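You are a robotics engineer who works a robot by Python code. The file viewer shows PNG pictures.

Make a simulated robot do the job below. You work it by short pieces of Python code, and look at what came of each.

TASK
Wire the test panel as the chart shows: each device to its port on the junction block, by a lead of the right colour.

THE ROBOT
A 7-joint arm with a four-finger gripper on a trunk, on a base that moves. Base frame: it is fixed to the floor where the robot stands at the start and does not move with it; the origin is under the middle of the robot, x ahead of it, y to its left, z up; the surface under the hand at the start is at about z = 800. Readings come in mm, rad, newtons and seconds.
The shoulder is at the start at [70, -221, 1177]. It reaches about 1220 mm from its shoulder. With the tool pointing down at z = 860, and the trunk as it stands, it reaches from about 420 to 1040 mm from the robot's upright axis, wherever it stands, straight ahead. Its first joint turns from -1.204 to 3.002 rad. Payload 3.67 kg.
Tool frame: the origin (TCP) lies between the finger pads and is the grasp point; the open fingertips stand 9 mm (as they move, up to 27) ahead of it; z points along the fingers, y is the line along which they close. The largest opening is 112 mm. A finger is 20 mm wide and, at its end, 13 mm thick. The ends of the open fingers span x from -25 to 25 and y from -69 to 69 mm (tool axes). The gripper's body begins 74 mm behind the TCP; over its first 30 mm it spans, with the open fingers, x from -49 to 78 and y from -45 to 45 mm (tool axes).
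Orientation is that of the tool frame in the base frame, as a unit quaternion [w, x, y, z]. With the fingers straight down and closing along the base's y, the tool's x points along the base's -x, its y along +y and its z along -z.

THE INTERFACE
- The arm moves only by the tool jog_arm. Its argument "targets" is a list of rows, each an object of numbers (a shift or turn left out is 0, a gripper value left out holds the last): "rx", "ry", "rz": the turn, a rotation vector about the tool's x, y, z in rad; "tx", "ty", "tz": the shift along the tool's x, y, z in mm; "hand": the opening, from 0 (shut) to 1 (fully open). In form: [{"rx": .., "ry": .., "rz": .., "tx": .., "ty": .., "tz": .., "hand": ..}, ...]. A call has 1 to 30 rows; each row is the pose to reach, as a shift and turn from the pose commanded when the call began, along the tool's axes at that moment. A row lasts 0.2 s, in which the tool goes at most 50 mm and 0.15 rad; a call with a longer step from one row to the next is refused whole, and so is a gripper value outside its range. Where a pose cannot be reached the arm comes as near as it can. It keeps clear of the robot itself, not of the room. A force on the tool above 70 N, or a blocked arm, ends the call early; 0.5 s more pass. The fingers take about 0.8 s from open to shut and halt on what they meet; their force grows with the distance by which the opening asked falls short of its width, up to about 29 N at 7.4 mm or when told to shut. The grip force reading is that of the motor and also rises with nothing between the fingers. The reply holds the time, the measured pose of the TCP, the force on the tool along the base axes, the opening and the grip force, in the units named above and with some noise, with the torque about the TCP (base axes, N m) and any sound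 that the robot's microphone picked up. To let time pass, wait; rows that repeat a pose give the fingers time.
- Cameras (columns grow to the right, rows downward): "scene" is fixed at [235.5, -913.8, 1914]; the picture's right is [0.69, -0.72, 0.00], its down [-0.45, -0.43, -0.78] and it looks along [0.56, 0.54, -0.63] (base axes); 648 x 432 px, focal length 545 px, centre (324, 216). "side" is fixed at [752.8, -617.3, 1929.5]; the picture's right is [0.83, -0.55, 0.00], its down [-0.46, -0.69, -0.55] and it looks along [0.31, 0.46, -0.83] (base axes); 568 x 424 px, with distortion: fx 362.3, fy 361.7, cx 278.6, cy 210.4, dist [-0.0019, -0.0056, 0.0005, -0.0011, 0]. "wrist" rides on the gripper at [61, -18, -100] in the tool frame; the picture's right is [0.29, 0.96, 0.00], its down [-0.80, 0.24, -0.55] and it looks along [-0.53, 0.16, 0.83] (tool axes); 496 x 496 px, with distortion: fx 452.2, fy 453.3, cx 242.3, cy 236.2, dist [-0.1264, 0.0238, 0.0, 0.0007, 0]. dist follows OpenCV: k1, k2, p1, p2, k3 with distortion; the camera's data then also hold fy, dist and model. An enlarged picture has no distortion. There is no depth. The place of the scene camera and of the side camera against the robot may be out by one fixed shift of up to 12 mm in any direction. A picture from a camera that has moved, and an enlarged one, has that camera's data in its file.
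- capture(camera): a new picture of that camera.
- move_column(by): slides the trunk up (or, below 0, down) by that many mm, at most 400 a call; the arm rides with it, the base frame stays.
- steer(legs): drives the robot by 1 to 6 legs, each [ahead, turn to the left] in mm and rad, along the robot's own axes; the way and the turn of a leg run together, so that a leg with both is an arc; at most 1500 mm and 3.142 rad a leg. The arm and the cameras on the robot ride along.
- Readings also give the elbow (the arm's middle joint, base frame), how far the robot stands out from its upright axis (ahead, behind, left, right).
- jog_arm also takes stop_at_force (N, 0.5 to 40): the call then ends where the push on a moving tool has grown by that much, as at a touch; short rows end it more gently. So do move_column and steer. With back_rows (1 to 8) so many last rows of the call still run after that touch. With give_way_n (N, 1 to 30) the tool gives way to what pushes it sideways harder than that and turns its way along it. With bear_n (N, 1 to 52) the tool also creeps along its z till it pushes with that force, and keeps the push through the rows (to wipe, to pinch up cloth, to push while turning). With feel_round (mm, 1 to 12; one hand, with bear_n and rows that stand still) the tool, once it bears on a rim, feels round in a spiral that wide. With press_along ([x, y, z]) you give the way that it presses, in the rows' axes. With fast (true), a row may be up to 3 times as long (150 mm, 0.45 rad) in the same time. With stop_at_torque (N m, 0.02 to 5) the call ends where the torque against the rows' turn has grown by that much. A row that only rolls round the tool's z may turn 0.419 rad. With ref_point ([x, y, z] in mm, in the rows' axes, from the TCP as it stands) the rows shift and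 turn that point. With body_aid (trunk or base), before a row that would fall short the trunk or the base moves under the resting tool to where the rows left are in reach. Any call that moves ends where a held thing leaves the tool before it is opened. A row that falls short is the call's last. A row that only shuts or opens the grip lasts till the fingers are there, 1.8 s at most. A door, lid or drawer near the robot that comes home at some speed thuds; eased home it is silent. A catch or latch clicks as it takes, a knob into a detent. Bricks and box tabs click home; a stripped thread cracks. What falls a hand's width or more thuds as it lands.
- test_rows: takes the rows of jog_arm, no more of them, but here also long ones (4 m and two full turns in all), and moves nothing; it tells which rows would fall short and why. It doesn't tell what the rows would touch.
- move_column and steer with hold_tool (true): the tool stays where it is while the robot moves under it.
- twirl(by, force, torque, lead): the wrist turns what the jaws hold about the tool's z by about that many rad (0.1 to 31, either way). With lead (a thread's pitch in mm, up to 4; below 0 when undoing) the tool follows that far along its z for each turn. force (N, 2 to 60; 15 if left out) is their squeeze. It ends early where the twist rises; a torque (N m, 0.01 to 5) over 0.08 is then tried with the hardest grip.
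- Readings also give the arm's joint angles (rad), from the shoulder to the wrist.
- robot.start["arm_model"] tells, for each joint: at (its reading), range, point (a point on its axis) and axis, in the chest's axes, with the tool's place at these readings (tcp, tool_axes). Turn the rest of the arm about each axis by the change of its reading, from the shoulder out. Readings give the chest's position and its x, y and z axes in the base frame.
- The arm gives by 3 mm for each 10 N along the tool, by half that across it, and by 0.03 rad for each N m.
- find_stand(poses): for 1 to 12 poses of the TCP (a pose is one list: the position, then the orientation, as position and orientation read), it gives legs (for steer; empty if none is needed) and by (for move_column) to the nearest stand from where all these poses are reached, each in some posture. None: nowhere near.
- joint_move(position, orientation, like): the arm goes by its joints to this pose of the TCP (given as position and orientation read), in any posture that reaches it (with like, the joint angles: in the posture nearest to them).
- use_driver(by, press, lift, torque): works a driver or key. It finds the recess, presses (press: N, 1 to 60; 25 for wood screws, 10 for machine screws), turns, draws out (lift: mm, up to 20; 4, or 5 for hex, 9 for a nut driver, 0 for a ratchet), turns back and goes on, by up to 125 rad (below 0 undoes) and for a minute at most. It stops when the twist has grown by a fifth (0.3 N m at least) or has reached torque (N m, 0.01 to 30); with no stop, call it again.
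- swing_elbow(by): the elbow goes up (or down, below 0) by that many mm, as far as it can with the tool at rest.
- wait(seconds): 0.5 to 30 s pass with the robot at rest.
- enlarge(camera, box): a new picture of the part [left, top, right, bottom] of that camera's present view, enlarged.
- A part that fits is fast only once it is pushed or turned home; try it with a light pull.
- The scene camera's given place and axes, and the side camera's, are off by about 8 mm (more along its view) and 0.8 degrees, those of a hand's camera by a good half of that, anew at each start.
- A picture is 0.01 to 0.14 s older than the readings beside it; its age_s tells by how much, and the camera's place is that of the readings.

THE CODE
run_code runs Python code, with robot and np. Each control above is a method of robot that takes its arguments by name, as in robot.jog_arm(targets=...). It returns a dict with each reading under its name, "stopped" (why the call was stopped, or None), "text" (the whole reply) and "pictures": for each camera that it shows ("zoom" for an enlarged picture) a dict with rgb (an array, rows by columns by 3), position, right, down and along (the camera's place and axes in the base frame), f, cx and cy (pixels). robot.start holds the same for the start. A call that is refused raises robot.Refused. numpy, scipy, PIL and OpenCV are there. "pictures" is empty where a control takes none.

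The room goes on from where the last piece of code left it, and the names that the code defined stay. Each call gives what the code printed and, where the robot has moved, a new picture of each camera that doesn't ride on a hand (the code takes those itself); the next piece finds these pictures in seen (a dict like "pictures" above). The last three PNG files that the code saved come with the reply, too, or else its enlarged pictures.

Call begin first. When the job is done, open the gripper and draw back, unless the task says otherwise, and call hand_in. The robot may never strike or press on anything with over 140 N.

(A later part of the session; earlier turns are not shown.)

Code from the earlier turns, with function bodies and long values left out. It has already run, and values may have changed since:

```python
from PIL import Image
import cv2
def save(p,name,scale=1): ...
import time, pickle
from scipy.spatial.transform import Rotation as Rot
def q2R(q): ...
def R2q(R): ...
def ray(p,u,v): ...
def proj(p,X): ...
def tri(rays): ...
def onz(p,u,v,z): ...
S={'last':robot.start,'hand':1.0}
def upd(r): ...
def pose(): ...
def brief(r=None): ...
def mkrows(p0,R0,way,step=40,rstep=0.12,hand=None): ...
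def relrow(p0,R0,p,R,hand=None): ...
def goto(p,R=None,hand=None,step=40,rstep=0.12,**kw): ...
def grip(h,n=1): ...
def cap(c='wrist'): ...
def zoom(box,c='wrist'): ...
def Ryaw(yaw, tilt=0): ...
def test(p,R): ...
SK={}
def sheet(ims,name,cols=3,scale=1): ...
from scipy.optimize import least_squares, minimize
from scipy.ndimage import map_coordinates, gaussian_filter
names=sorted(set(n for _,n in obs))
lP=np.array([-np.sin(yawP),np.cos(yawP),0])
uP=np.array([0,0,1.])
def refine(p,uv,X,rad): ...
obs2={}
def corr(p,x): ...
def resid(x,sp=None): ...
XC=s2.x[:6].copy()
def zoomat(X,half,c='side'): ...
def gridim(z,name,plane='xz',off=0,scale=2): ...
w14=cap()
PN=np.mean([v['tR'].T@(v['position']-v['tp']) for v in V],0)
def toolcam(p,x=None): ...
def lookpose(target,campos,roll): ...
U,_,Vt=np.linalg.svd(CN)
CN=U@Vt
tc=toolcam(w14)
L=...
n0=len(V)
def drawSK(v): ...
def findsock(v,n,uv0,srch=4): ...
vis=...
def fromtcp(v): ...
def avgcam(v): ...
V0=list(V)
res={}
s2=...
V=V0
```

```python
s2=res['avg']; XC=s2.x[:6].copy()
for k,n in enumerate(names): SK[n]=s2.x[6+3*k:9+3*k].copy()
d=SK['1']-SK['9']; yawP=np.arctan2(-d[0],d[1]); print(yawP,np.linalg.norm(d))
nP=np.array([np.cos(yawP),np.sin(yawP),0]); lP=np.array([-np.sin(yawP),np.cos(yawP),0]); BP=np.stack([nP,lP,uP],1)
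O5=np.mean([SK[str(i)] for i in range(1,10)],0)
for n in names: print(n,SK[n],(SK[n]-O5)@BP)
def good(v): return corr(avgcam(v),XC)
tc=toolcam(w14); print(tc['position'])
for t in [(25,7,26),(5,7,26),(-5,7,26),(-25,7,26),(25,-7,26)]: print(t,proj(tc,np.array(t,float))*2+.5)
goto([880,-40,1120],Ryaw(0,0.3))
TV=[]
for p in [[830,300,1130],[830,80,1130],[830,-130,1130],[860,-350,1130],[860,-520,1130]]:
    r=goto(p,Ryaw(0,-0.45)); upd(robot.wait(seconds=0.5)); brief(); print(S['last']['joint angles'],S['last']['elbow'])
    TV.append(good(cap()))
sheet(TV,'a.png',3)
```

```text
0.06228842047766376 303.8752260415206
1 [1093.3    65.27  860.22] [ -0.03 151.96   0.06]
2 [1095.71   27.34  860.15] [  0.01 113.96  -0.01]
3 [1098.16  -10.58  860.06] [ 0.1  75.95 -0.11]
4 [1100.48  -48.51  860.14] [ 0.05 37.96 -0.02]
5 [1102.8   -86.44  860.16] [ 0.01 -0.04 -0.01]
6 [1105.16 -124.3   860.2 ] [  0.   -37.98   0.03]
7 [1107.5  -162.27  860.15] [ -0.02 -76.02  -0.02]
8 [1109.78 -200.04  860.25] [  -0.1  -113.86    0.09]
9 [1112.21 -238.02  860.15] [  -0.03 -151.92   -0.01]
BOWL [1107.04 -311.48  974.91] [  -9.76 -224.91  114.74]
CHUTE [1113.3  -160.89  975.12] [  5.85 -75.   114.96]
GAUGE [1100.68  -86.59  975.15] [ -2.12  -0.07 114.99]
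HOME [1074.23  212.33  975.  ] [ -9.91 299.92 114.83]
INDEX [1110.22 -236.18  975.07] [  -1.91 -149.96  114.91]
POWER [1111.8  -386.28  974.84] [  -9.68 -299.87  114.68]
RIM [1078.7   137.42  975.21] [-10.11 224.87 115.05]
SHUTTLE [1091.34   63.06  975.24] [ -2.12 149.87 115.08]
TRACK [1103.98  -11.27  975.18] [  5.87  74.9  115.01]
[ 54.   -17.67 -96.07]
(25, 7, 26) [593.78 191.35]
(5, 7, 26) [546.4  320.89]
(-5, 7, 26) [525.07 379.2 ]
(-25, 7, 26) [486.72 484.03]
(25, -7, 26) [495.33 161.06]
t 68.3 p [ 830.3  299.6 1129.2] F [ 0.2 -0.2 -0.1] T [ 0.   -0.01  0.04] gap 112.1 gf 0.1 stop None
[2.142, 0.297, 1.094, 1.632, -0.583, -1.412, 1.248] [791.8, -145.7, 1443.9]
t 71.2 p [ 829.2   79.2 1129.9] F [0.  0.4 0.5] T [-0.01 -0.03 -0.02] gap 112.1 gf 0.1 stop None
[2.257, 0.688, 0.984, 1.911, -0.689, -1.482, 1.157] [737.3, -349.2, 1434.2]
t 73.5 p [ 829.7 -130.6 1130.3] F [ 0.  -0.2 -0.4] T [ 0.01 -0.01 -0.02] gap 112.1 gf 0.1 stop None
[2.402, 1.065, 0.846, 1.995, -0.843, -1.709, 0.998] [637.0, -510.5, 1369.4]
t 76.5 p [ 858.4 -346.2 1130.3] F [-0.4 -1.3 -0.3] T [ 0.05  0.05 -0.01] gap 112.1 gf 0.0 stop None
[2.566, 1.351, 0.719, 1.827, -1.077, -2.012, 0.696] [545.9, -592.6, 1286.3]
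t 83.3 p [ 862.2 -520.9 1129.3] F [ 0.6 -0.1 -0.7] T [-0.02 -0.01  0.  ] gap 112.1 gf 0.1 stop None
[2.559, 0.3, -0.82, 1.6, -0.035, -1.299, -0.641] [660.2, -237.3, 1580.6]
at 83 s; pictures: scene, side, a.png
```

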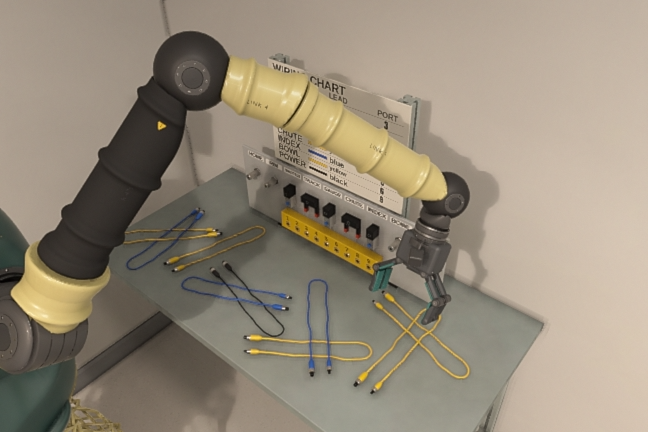

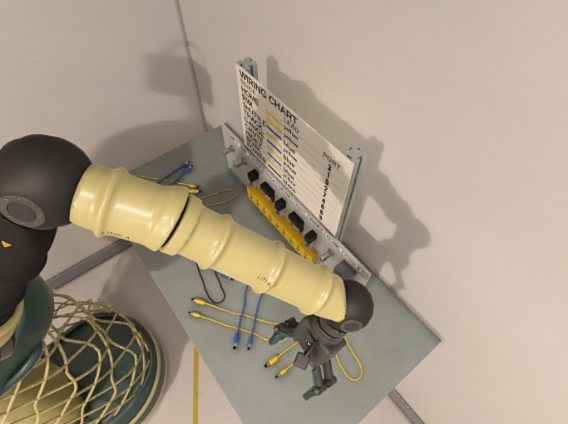

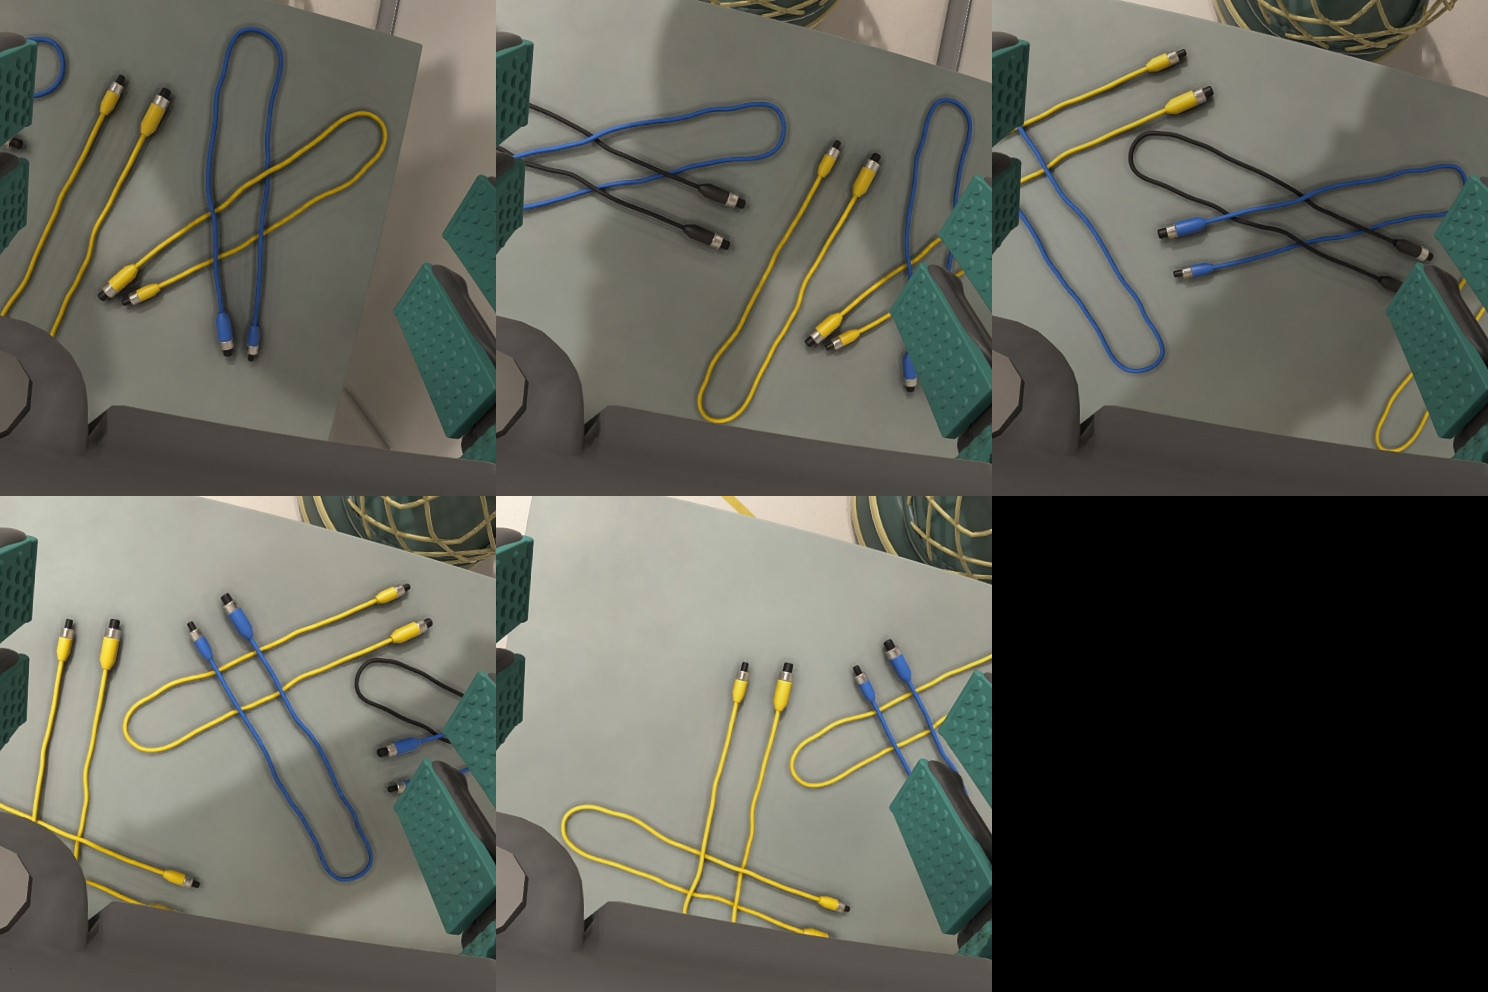

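```python
for i in range(1,10): SK[str(i)]=O5+BP@[0,(5-i)*38,0]
for k,(n,dx) in enumerate(zip('HOME RIM SHUTTLE TRACK GAUGE CHUTE INDEX BOWL POWER'.split(),[-10,-10,-2,6,-2,6,-2,-10,-10])): SK[n]=O5+BP@[dx,300-75*k,115]
MASK=np.zeros((496,496),np.uint8)
cv2.fillPoly(MASK,[np.array([(0,0),(495,0),(495,168),(476,170),(438,232),(445,262),(420,258),(388,310),(440,440),(455,450),(110,398),(92,410),(85,360),(60,328),(20,310),(0,305),(0,262),(34,235),(36,150),(43,40),(0,24)])],1)
def ortho(views,x0,x1,y0,y1,res=1.0,z=803,mask=True):
    xs=np.arange(x1,x0,-res); ys=np.arange(y1,y0,-res); Y,X=np.meshgrid(ys,xs)
    Pw=np.stack([X,Y,np.full_like(X,z,dtype=float)],-1).reshape(-1,3).astype(float)
    out=np.zeros(X.shape+(3,),np.uint8); best=np.full(X.shape,1e9)
    for v in views:
        uv=proj(v,Pw).reshape(X.shape+(2,)).astype(np.float32)
        D=Pw-v['position']; dep=(D@v['along']).reshape(X.shape); dist=np.linalg.norm(D,axis=1).reshape(X.shape)
        im=cv2.remap(np.asarray(v['rgb']).astype(np.uint8),uv[...,0],uv[...,1],cv2.INTER_CUBIC)
        M=v.get('mask',MASK if ('dist' in v and v['rgb'].shape[0]==496 and mask) else np.ones(v['rgb'].shape[:2],np.uint8))
        ok=(cv2.remap(M,uv[...,0],uv[...,1],cv2.INTER_NEAREST)>0)&(dep>0.7*dist)
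        sc_=dist**2/(v['position'][2]-z)/v['f']
        m=ok&(sc_<best); out[m]=im[m]; best[m]=sc_[m]
    return out
def showmap(views,x0,x1,y0,y1,res,name,grid=50,z=803,marks=()):
    im=ortho(views,x0,x1,y0,y1,res,z)
    for x in range(int(np.ceil(x0/grid)*grid),int(x1),grid):
        r_=int(round((x1-x)/res)); cv2.putText(im,str(x),(2,r_+4),cv2.FONT_HERSHEY_SIMPLEX,0.4,(255,60,60),1)
        for y in range(int(np.ceil(y0/grid)*grid),int(y1),grid):
            c_=int(round((y1-y)/res)); cv2.drawMarker(im,(c_,r_),(255,60,60),cv2.MARKER_CROSS,5,1)
    for y in range(int(np.ceil(y0/grid)*grid),int(y1),grid):
        c_=int(round((y1-y)/res)); cv2.putText(im,str(y),(c_-14,im.shape[0]-4),cv2.FONT_HERSHEY_SIMPLEX,0.4,(255,60,60),1)
    for poly in marks:
        pts=np.array([[(y1-q[1])/res,(x1-q[0])/res] for q in poly]); cv2.polylines(im,[np.round(pts).astype(np.int32)],True,(255,0,255),1)
    if name: Image.fromarray(im).save(name)
    return im
showmap(TV+[good(V[2]),good(V[4])],620,1180,-720,520,0.7,'a.png');
```

```text
at 83 s; pictures: a.png
```

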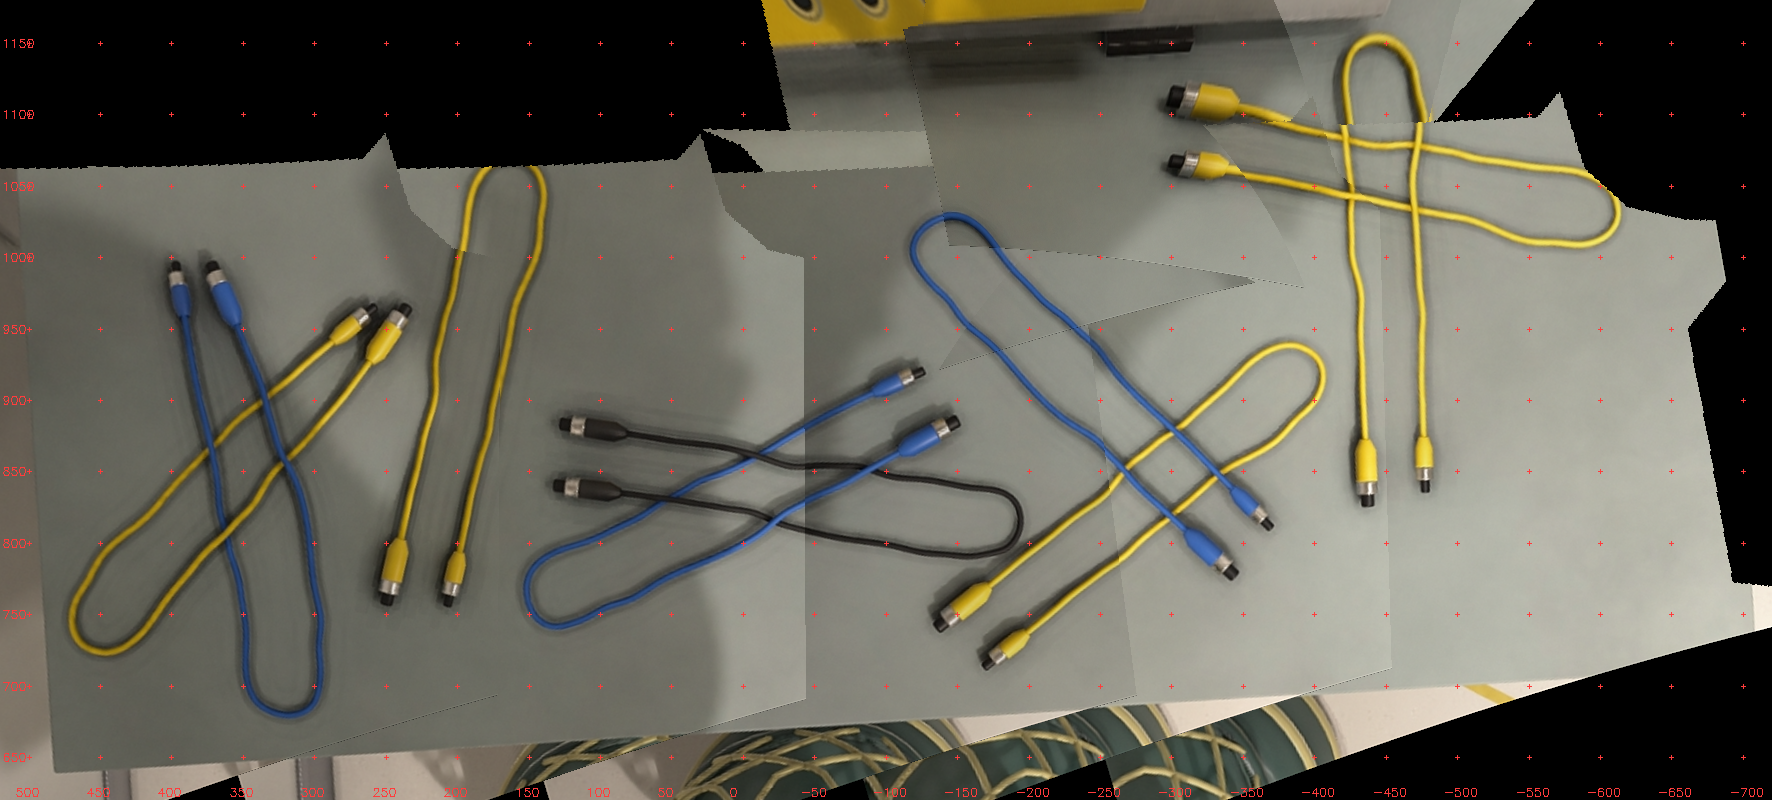

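```python
goto([900,-300,1100],Ryaw(0,0),hand=14/112)
goto([960,0,1000],Ryaw(yawP,0))
goto([960,0,840],Ryaw(yawP,0)); brief(); print(S['last']['joint angles'],S['last']['elbow'])
def meanF(t=0.5):
    r=upd(robot.wait(seconds=t)); return np.array(r.get('mean force',r['ft_force']))
print(meanF())
for g in [14,24,10]:
    grip(g/112,2)
    goto([960,0,832],Ryaw(yawP,0))
    r=goto([960,0,820],Ryaw(yawP,0),step=1,stop_at_force=3); brief(); F=meanF(); print(g,F,S['last']['position'],S['last']['orientation'])
    print(r['text'][:200])
    goto([960,0,835],Ryaw(yawP,0))
```

```text
t 90.0 p [964.1   0.4 840. ] F [ 0.2 -0.1  0. ] T [-0.01  0.03 -0.01] gap 14.2 gf 0.1 stop None
[2.262, -0.131, -0.136, 1.883, 0.478, -0.426, -0.264] [736.9, 31.2, 1483.6]
[ 0.    0.02 -0.07]
STOP stopped in row 8: the force on the tool changed by as much as was asked; the commanded pose now lies on the row's line, as far along as the tool got
t 93.7 p [959.2   0.5 826.4] F [-0.9  0.6  1.1] T [-0.02  0.02 -0.01] gap 14.2 gf 0.1 stop stopped in row 8: the force on the tool changed by as much as was asked; the commanded pose now lies on the row's line, as far along as the tool got
14 [-0.19  0.31  0.84] [959.3, 0.5, 826.4] [0.001, -0.033, 0.999, 0.002]
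time: 93.7
position: [959.2, 0.5, 826.4]
orientation: [0.001, -0.033, 0.999, 0.002]
ft_force: [-0.9, 0.6, 1.1]
ft_torque: [-0.02, 0.02, -0.01]
finger_gap: 14.2
grasp_force: 0.1
joint angles: [2.243, -
STOP stopped in row 8: the force on the tool changed by as much as was asked; the commanded pose now lies on the row's line, as far along as the tool got
t 98.4 p [960.9   0.6 827.3] F [ 0.5 -0.6  0.9] T [ 0.03  0.02 -0.03] gap 23.9 gf 0.1 stop stopped in row 8: the force on the tool changed by as much as was asked; the commanded pose now lies on the row's line, as far along as the tool got
24 [-0.11  0.14  0.97] [960.9, 0.6, 827.3] [0.002, -0.029, 1.0, 0.0]
time: 98.4
position: [960.9, 0.6, 827.3]
orientation: [0.002, -0.029, 1.0, 0.0]
ft_force: [0.5, -0.6, 0.9]
ft_torque: [0.03, 0.02, -0.03]
finger_gap: 23.9
grasp_force: 0.1
joint angles: [2.243, -0.127
STOP stopped in row 7: the force on the tool changed by as much as was asked; the commanded pose now lies on the row's line, as far along as the tool got
t 102.8 p [960.2  -0.3 827. ] F [ 0.  -0.9  0.8] T [-0.03  0.01 -0.02] gap 10.1 gf 0.0 stop stopped in row 7: the force on the tool changed by as much as was asked; the commanded pose now lies on the row's line, as far along as the tool got
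10 [-0.36  0.04  0.87] [960.2, -0.3, 827.0] [0.002, -0.03, 1.0, 0.001]
time: 102.8
position: [960.2, -0.3, 827.0]
orientation: [0.002, -0.03, 1.0, 0.001]
ft_force: [0.0, -0.9, 0.8]
ft_torque: [-0.03, 0.01, -0.02]
finger_gap: 10.1
grasp_force: 0.0
joint angles: [2.243, -0
at 104 s; pictures: scene, side
```

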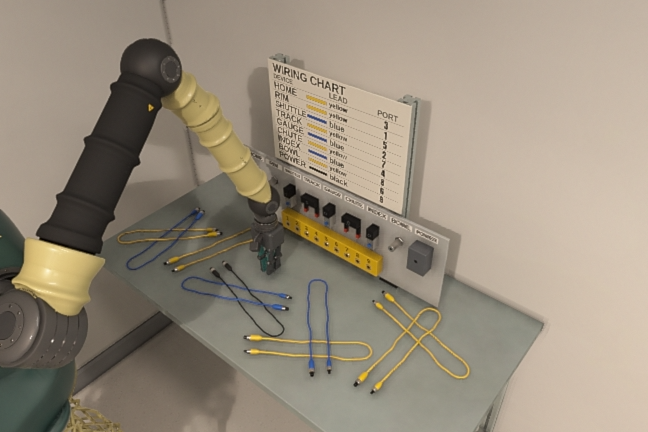

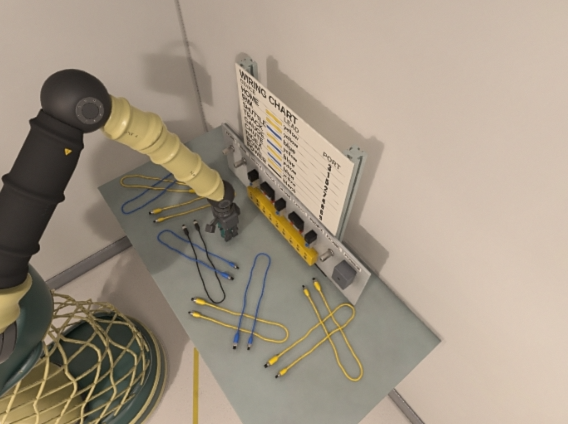

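```python
def fine(p,R,**kw):
    r=goto(p,R,**kw)
    if r['stopped']: return r
    q,Q=pose()
    if np.linalg.norm(q-p)>1.5 or np.linalg.norm(Rot.from_matrix(Q.T@R).as_rotvec())>0.008: r=goto(p,R)
    return r
def wzoom(X,half):
    c=good(cap()); u,v=proj(c,X); u=min(max(u,half),496-half); v=min(max(v,half),496-half)
    return good(zoom([u-half,v-half,u+half,v+half]))
def dirv(yaw): return np.array([np.cos(yaw),np.sin(yaw),0])
def rect(v,c,yaw,z,L=45,W=25,res=0.1):
    # picture on plane z, centred at c, plug axis to the right
    a=np.arange(-L,L,res); b=np.arange(W,-W,-res); A,B=np.meshgrid(a,b)
    Pw=np.array([c[0],c[1],z])+A[...,None]*dirv(yaw)+B[...,None]*dirv(yaw+np.pi/2)
    uv=proj(v,Pw.reshape(-1,3)).reshape(A.shape+(2,)).astype(np.float32)
    return cv2.remap(np.asarray(v['rgb']).astype(np.uint8),uv[...,0],uv[...,1],cv2.INTER_CUBIC)
c=np.array([877,-131,807.]); yaw=np.arctan2(-40,19)
goto([960,0,920],Ryaw(yawP,0),hand=60/112)
pp=c+dirv(yaw)*40; pp[2]=930
print(test(pp,Ryaw(yaw,0)))
fine(pp,Ryaw(yaw,0)); brief(); print(S['last']['joint angles'])
z=wzoom(c,80); save(z,'a.png',1.5); print(z['position'])
im=rect(z,c,yaw,807)
for k in range(0,900,50): cv2.line(im,(k,0),(k,20 if k%100 else 40),(255,0,0),1)
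for k in range(0,500,50): cv2.line(im,(0,k),(20,k),(255,0,0),1)
Image.fromarray(im).save('b.png')
c2=np.array([915,-110,805.]); z_=wzoom(c2,80)
im=rect(z_,c2,yaw,805)
for k in range(0,900,50): cv2.line(im,(k,0),(k,20 if k%100 else 40),(255,0,0),1)
Image.fromarray(im).save('c.png')
```

```text
every row is in reach
t 107.5 p [ 895.2 -168.1  929.8] F [ 0.1 -0.7  0. ] T [0.03 0.   0.03] gap 60.1 gf 0.0 stop None
[2.421, -0.12, -0.449, 2.11, 0.812, -0.534, 0.34]
[ 856.02 -127.17 1026.62]
at 107 s; pictures: scene, side, a.png, b.png, c.png
```

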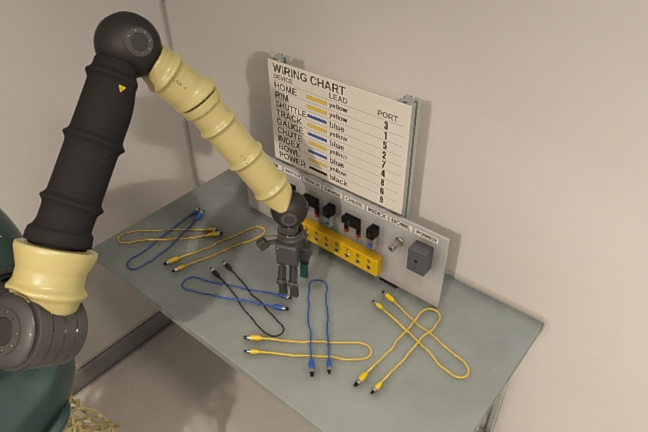

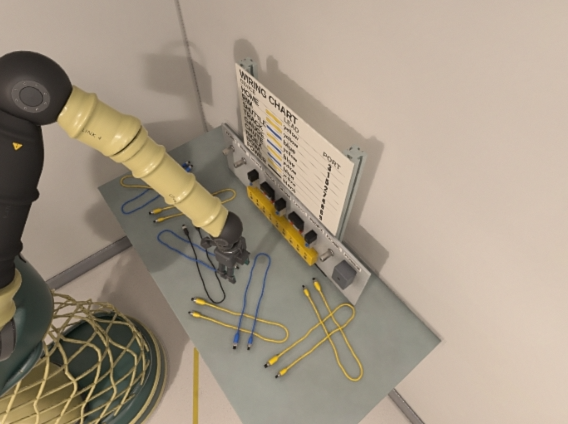

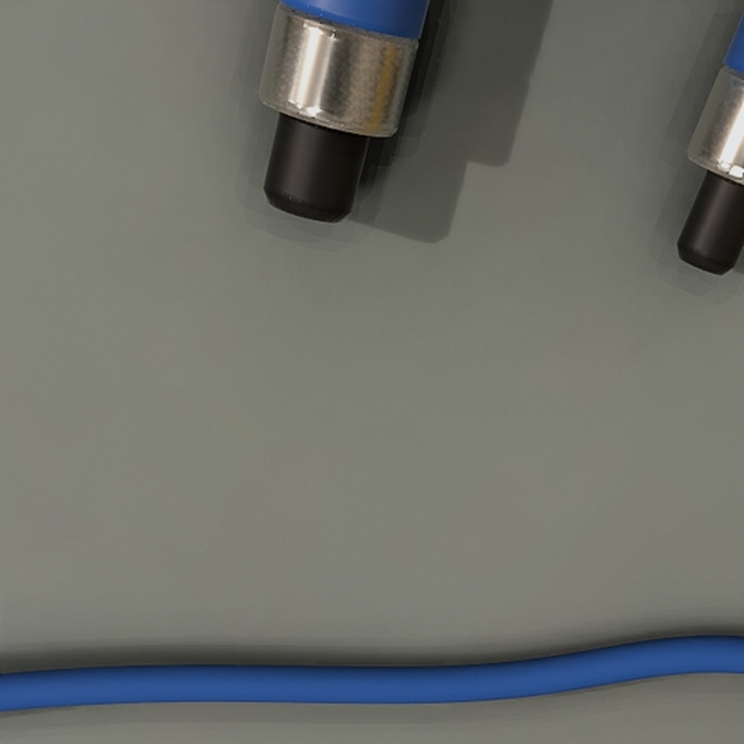

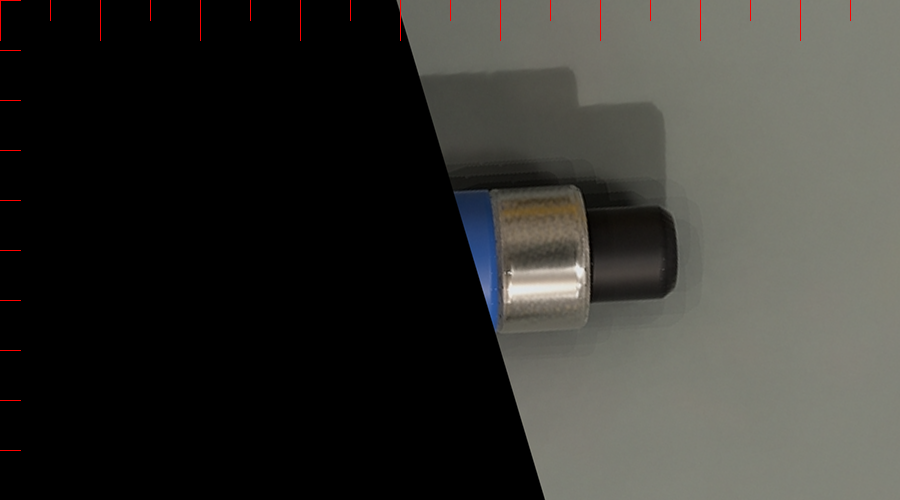

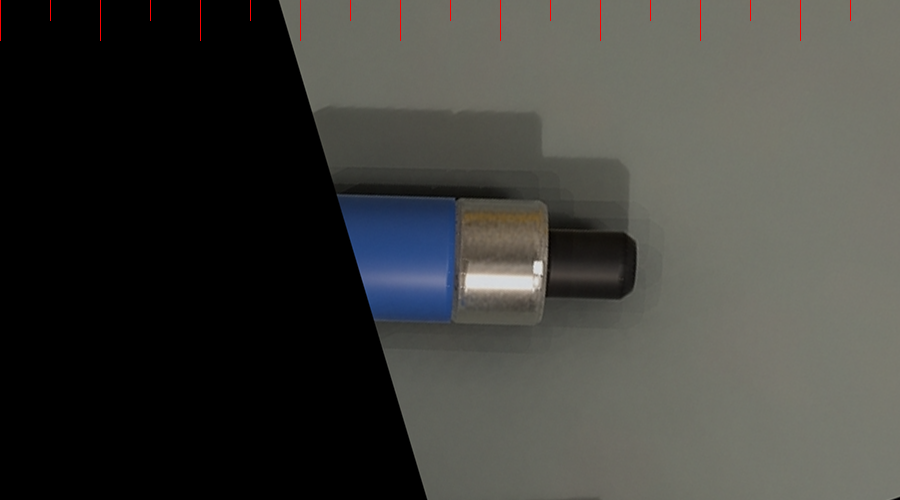

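```python
pp=c-dirv(yaw)*20; pp[2]=910
fine(pp,Ryaw(yaw,0),hand=1); brief()
z=wzoom(c,80); save(cap(),'a.png',1.5)
def ticks(im,step=50):
    im=im.copy()
    for k in range(0,im.shape[1],step): cv2.line(im,(k,0),(k,20 if k%(2*step) else 40),(255,0,0),1)
    return im
z_=wzoom(c2,80)
Image.fromarray(np.vstack([ticks(rect(z,c,yaw,807.2)),ticks(rect(z_,c2,yaw,806))])).save('b.png')
print(z['position'])
```

```text
t 109.0 p [ 869.5 -111.8  908.9] F [0.  0.3 0.3] T [-0.03  0.02  0.02] gap 111.4 gf 0.0 stop None
[ 830.12  -70.07 1005.57]
at 109 s; pictures: scene, side, a.png, b.png
```

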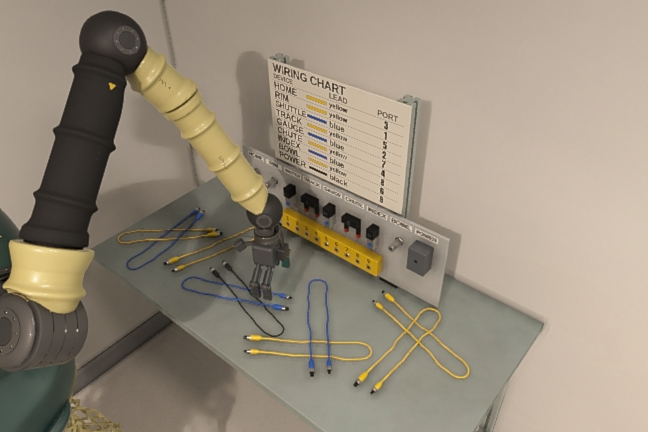

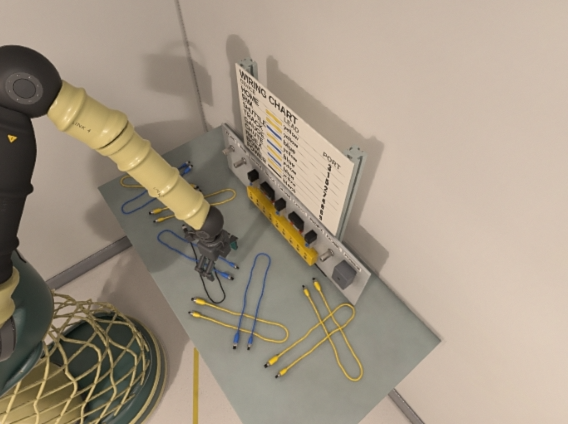

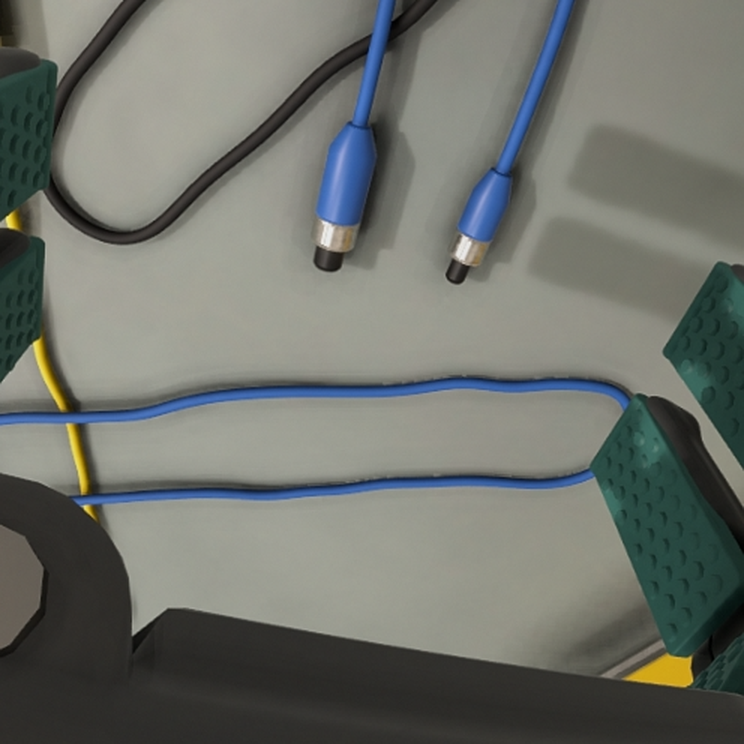

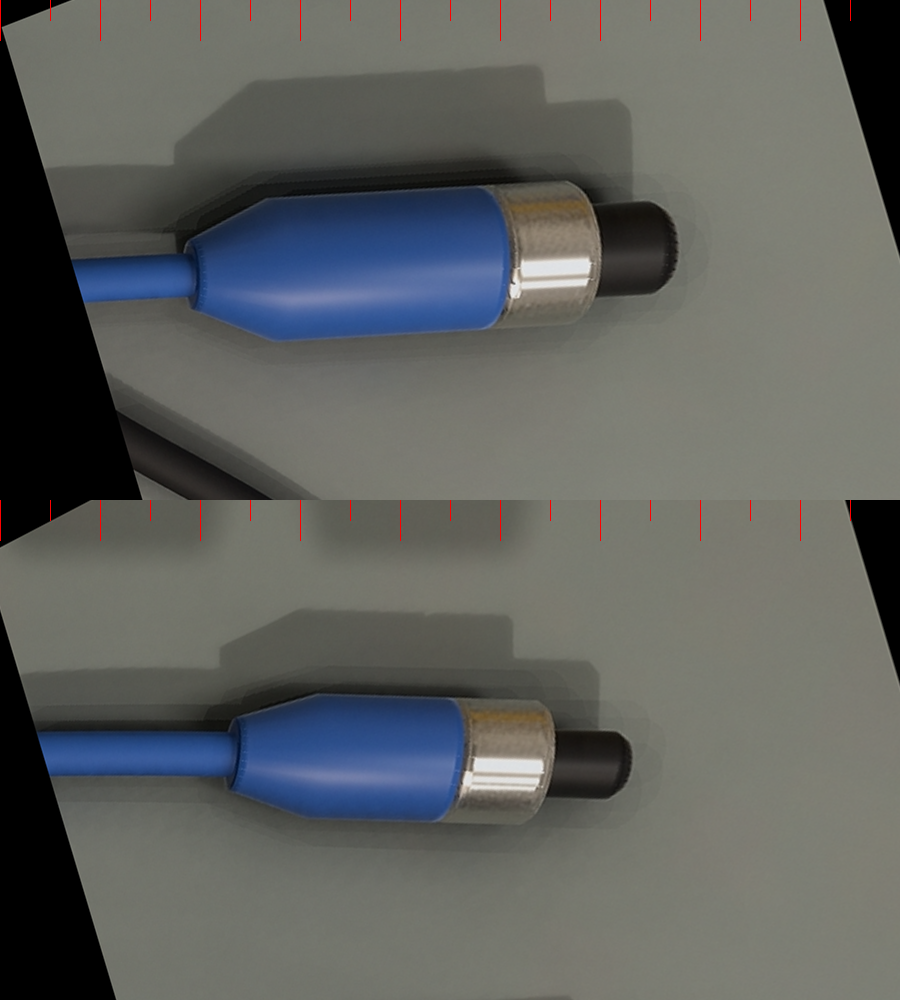

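```python
PL={'L':dict(r=7.0,rt=4.6,end=-39.,cyl=-31.),'S':dict(r=6.0,rt=3.4,end=-31.,cyl=-23.)}
def cmaps(v,col):
    im=np.asarray(v['rgb'],float); R_,G_,B_=im[...,0],im[...,1],im[...,2]
    sg=lambda t:1/(1+np.exp(-np.clip(t,-30,30)))
    dark=sg((58-im.max(2))/6)
    if col=='b': c=sg(((B_-R_)/(B_+R_+10)-0.17)/0.04)
    elif col=='y': c=sg(((R_-B_)/(R_+B_+10)-0.36)/0.05)
    else: c=sg((70-im.max(2))/6)
    return c,dark*(1-c if col!='k' else 1)
def plugpairs(campos,N,a,size,d):
    m=PL[size]; r=m['r']
    w=campos-(N-a*15); w-=a*(w@a); w/=np.linalg.norm(w); l=np.cross(w,a)
    cin=[];cout=[];din=[];dout=[]
    for s in np.linspace(m['end']+1,-10,14):
        rr=r if s>m['cyl'] else 3.3+(r-3.3)*(s-m['end'])/8
        for sg in (1,-1): cin.append(N+a*s+l*sg*(rr-d)); cout.append(N+a*s+l*sg*(rr+d))
    for th in np.linspace(-1.0,1.0,12):
        o=(w*np.cos(th)+l*np.sin(th))*r; cin.append(N+a*(-9-d)+o); cout.append(N+a*(-9+d)+o)
    for s in np.linspace(4,7.5,3):
        for sg in (1,-1): din.append(N+a*s+l*sg*(m['rt']-d)); dout.append(N+a*s+l*sg*(m['rt']+d))
    return [np.array(k) for k in (cin,cout,din,dout)]
def samp(M,v,P_):
    uv=proj(v,P_); return map_coordinates(M,[uv[:,1],uv[:,0]],order=1,mode='nearest')
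def fitplug(v,N0,yaw0,size,col,rng=8,yr=0.25,z=None):
    c,dk=cmaps(v,col); z=800+PL[size]['r']+0.2 if z is None else z
    ppm=v['f']/np.linalg.norm(v['position']-N0)
    def mk(d):
        c_=gaussian_filter(c,d*ppm*0.7); d_=gaussian_filter(dk,d*ppm*0.7)
        def cost(x):
            A=plugpairs(v['position'],np.array([x[0],x[1],z]),dirv(x[2]/25),size,d)
            return -(np.mean(samp(c_,v,A[0])-samp(c_,v,A[1]))+0.15*np.mean(samp(d_,v,A[2])-samp(d_,v,A[3])))
        return cost
    f=mk(2.0); g=np.arange(-rng,rng+.1,4.)
    cands=sorted([(f(x),tuple(x)) for x in [np.array([N0[0]+i,N0[1]+j,(yaw0+k)*25]) for i in g for j in g for k in np.arange(-yr,yr+.01,0.125)]])[:3]
    nm=lambda f,x,s:minimize(f,x,method='Nelder-Mead',options=dict(initial_simplex=np.array(x)+np.vstack([np.zeros(3),np.eye(3)*s]),xatol=0.03,fatol=1e-4))
    b=min([nm(f,x,2) for _,x in cands],key=lambda r:r.fun); b=nm(mk(0.7),b.x,0.7)
    return np.array([b.x[0],b.x[1],z]),b.x[2]/25,-b.fun
def drawplug(im,v,N,a,size,scale,colr=(255,0,0)):
    m=PL[size]; r=m['r']; w=v['position']-(N-a*15); w-=a*(w@a); w/=np.linalg.norm(w); l=np.cross(w,a)
    def pl(P_): cv2.polylines(im,[np.round(((proj(v,np.array(P_))+.5)*scale-.5)*8).astype(np.int32)],False,colr,1,cv2.LINE_AA,3)
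    for sg in (1,-1): pl([N+a*s+l*sg*rr for s,rr in [(m['end'],3.3),(m['cyl'],r),(0,r),(0,m['rt']),(8,m['rt']),(9,m['rt']-1)]])
    for s,rr in [(-9,r),(0,r),(9,m['rt']-1),(m['end'],3.3)]: pl([N+a*s+(w*np.cos(t)+l*np.sin(t))*rr for t in np.linspace(-1.57,1.57,15)])
def graspT(N,yaw,dout,tilt,clear=0.6):
    R=Ryaw(yaw,tilt); corner=R@np.array([-25,0,27.]); low=min((R@np.array([x,0,27.]))[2] for x in (-25,25))
    p=N-dirv(yaw)*dout-corner; p[2]=800+clear-low
    return p,R
def feet(p,R,gap):
    return [[p+R@np.array([x,sg*y,27.]) for x,y in [(x0,gap/2),(x0+20,gap/2),(x0+20,gap/2+13),(x0,gap/2+13)]] for x0 in (-25,5) for sg in (1,-1)]
def showfit(v,N,yaw,size,name,fp=(),scale=2):
    im=cv2.resize(np.asarray(v['rgb']).astype(np.uint8),None,fx=scale,fy=scale,interpolation=cv2.INTER_CUBIC)
    drawplug(im,v,N,dirv(yaw),size,scale)
    for q in fp: cv2.polylines(im,[np.round((proj(v,np.array(q))+.5)*scale).astype(np.int32)],True,(255,0,255),1)
    if name: Image.fromarray(im).save(name)
    return im
v=good(cap()); t0=time.time()
N,yw,q=fitplug(v,c+dirv(yaw)*13,yaw,'L','b'); print(N,yw,q,time.time()-t0)
gp,gR=graspT(N,yw,8,-0.26)
showfit(v,N,yw,'L','a.png',feet(gp,gR,24));
```

```text
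[ 881.68 -142.01  807.2 ] -1.0710770289861233 0.8218778692683163 0.9058892726898193
at 109 s; pictures: a.png
```

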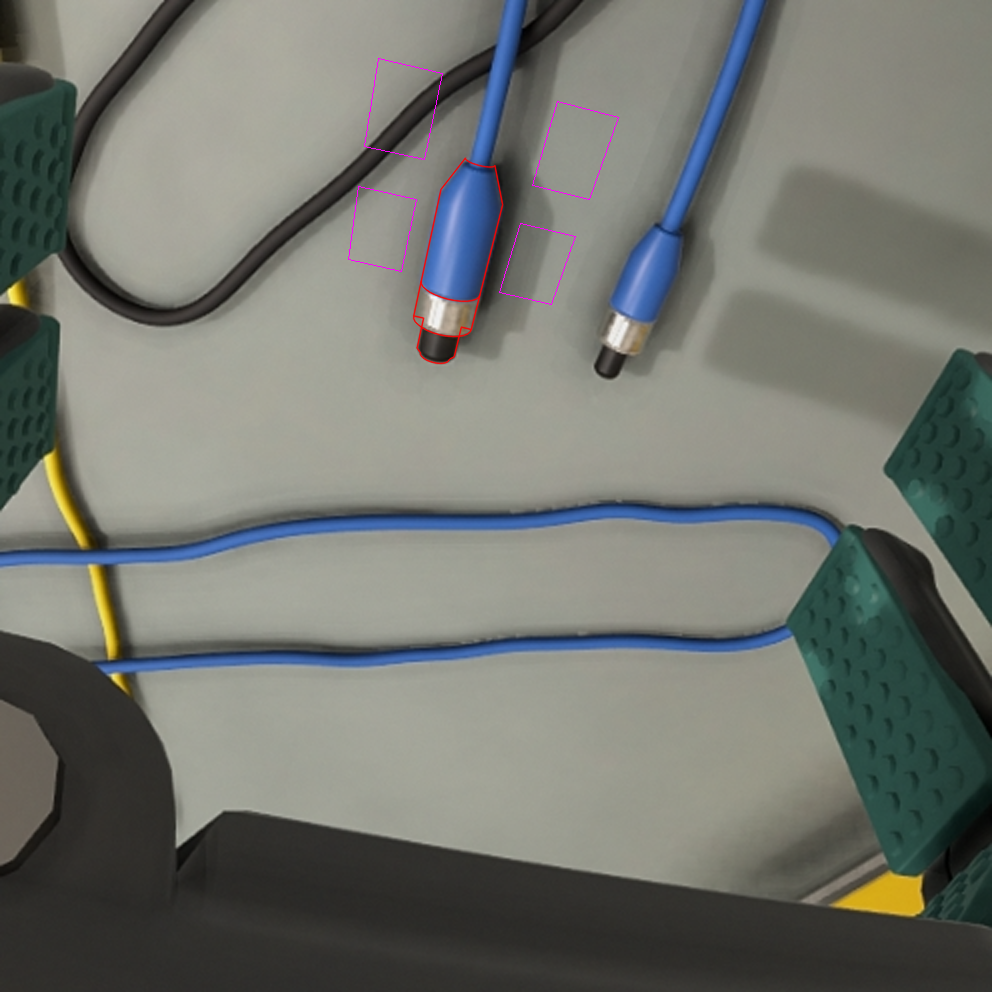

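```python
def rel(d,n=1,hand=None,**kw):
    # shift by d (base axes) from the commanded pose, in n rows
    _,R=pose(); t=R.T@np.array(d,float); rows=[]
    for i in range(1,n+1):
        row=dict(tx=float(t[0]*i/n),ty=float(t[1]*i/n),tz=float(t[2]*i/n))
        if hand is not None: row['hand']=float(hand)
        rows.append(row)
    return upd(robot.jog_arm(targets=rows,**kw))
def descend(gp,gR,gap=24):
    fine(gp+[0,0,22],gR,hand=gap/112)
    if abs(S['last']['finger_gap']-gap)>1.5: grip(gap/112,2)
    r=goto(gp+[0,0,-3],gR,step=3.2,stop_at_force=2.5)
    p,_=pose(); print('down: off',p-gp,'F',r['ft_force'],'touch' if r['stopped'] else 'no touch')
    return p-gp
import io,contextlib
_goto=goto
def goto(p,R=None,hand=None,step=40,rstep=0.12,**kw):
    p0,R0=pose(); p=np.array(p,float)
    if R is None: R=R0
    rows=mkrows(p0,R0,[(p,R)],step,rstep)
    while rows:
        chunk,rows=rows[:30],rows[30:]
        r=upd(robot.jog_arm(targets=[relrow(p0,R0,a,b,hand) for a,b in chunk],**kw))
        if r['stopped']:
            if 'as much as was asked' not in r['stopped']: print('STOP',r['stopped'])
            return r
        p0,R0=chunk[-1]
    return r
descend(gp,gR)
a=cap()
r=grip(0); brief()
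b=cap()
rel([0,0,25],3); brief()
sheet([a,b,cap()],'a.png',3)
```

```text
down: off [ 0.21  0.07 -0.22] F [0.7, 0.6, 0.6] touch
t 115.1 p [ 868.8 -119.8  832.5] F [-0.3  0.1  0.7] T [-0.02 -0.02  0.  ] gap 13.9 gf 29.0 stop None
t 116.2 p [ 868.4 -119.6  858.6] F [-0.8 -0.8  0.6] T [-0.03 -0.01 -0.02] gap 13.9 gf 28.7 stop None
at 116 s; pictures: scene, side, a.png
```

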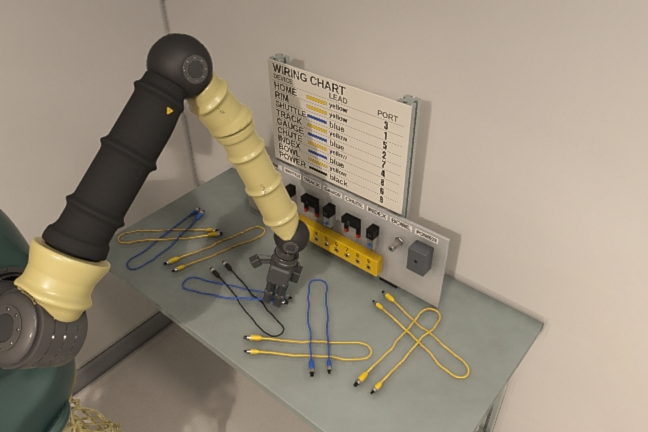

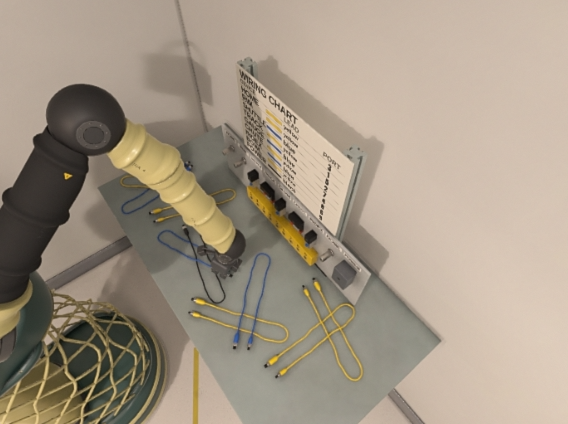

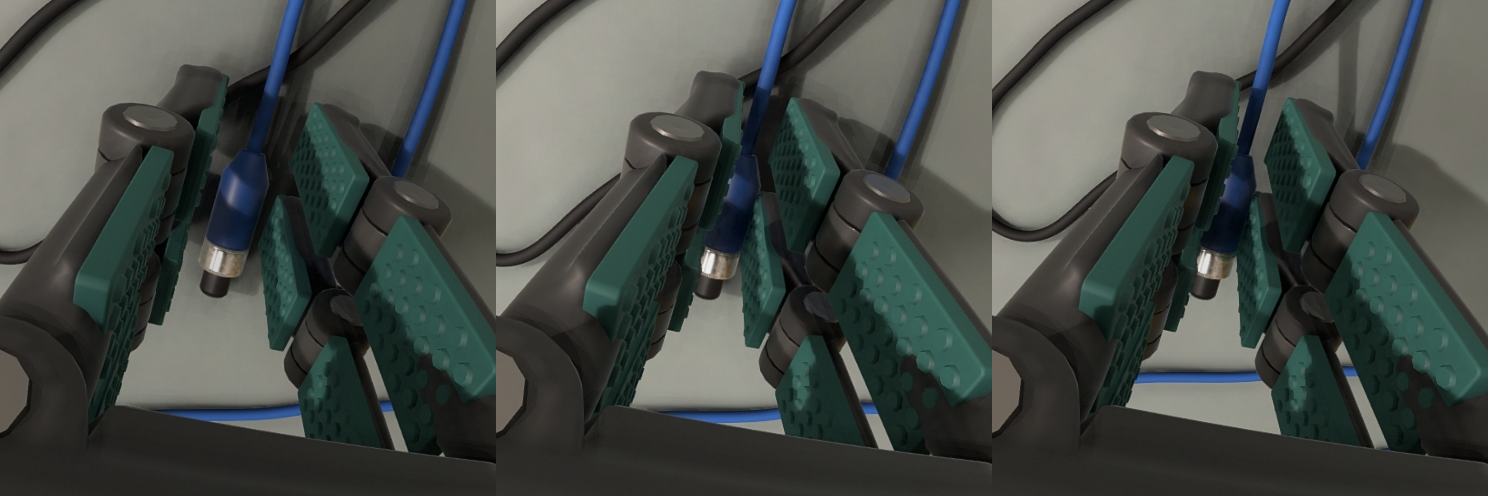

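```python
def carry(gp,gR,h=45,step=25):
    p,R=pose(); zt=max(p[2],gp[2]+h)
    if zt>p[2]+3: goto([p[0],p[1],zt],R,step=step)
    return goto([gp[0],gp[1],zt],gR,step=step,rstep=0.1)
def laydown(gp,gR,gap=24):
    carry(gp,gR); fine(gp+[0,0,12],gR)
    r=goto(gp+[0,0,-3],gR,step=3,stop_at_force=2.5); print('lay: off',pose()[0]-gp,r['ft_force'])
    grip(gap/112,2); rel([0,0,40],3)
def hover(N,yaw,back=30,z=905):
    pp=N-dirv(yaw)*back; pp[2]=z
    fine(pp,Ryaw(yaw,0),hand=70/112); upd(robot.wait(seconds=0.5))
    return good(cap())
Ns=np.array([990,-45,807.2]); ys=-0.15
gp,gR=graspT(Ns,ys,8,-0.26)
laydown(gp,gR)
v=hover(Ns,ys); N,yw,q=fitplug(v,Ns,ys,'L','b'); print(N,yw,q)
gp,gR=graspT(N,yw,20,0.035)
showfit(v,N,yw,'L','a.png',feet(gp,gR,24));
```

```text
lay: off [ 0.44 -0.87 -0.42] [-0.2, 0.0, 0.9]
[991.85 -47.2  807.2 ] -0.22704416314867615 0.8201694053446944
at 126 s; pictures: scene, side, a.png
```

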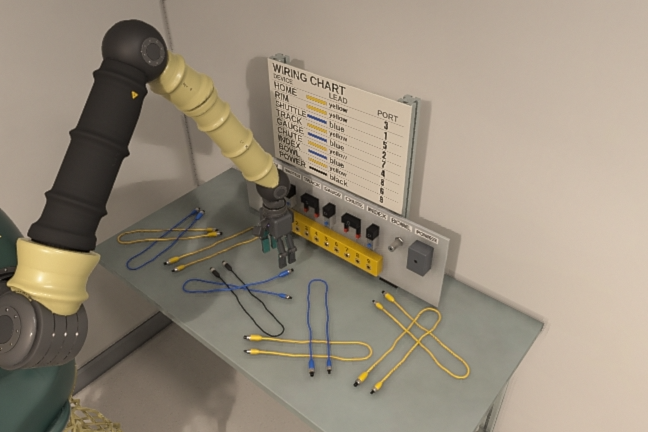

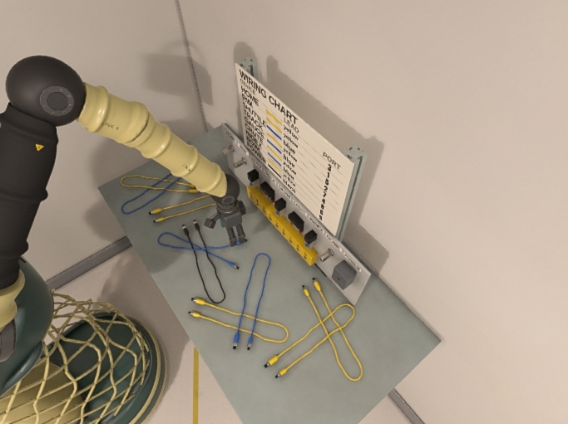

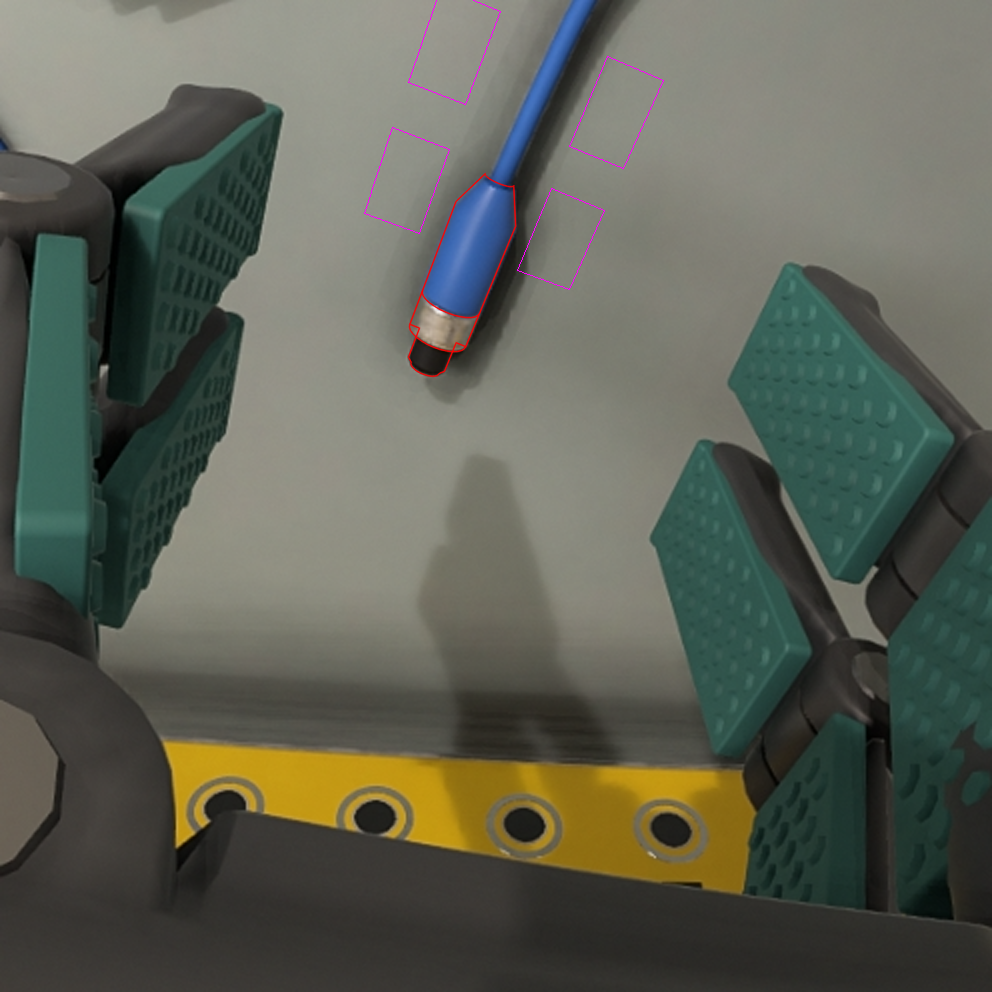

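```python
H={}
def tcam(z):
    q=dict(z); q['position']=PN.copy(); q['right'],q['down'],q['along']=CN.T; return corr(q,XC)
def inhand(name=None,half=70,scale=2):
    t=tcam(w14); u,v_=proj(t,H['N']-H['a']*8)
    z=tcam(zoom([u-half,v_-half,u+half,v_+half]))
    im=cv2.resize(np.asarray(z['rgb']).astype(np.uint8),None,fx=scale,fy=scale,interpolation=cv2.INTER_CUBIC)
    drawplug(im,z,H['N'],H['a'],H['size'],scale)
    if name: Image.fromarray(im).save(name)
    H['z']=z
    return im
def pick(N,yw,size,dout,tilt,gap=24,lift=30):
    gp,gR=graspT(N,yw,dout,tilt); off=descend(gp,gR,gap)
    if off[2]>1.5:
        print('fingers stand on something'); rel([0,0,30],3); return False
    grip(0); brief()
    p=gp.copy(); p[2]-=0.6
    H['N']=gR.T@(N-p); H['N'][1]=0; H['a']=gR.T@dirv(yw); H['size']=size
    rel([0,0,lift],4); brief(); print(H['N'],H['a'])
    return True
pick(N,yw,'L',20,0.035)
inhand('a.png'); save(cap(),'b.png',2)
```

```text
down: off [1.5  2.66 0.04] F [0.1, -0.6, 1.1] touch
t 131.0 p [949.  -34.9 827.9] F [-0.5 -0.3 -0.1] T [-0.03  0.02 -0.01] gap 14.1 gf 29.1 stop None
t 132.3 p [948.9 -34.7 858.3] F [-0.3 -0.9 -0.8] T [0.03 0.   0.  ] gap 14.1 gf 28.7 stop None
[-45.18   0.    22.25] [-1.    0.    0.03]
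at 132 s; pictures: scene, side, a.png, b.png
```

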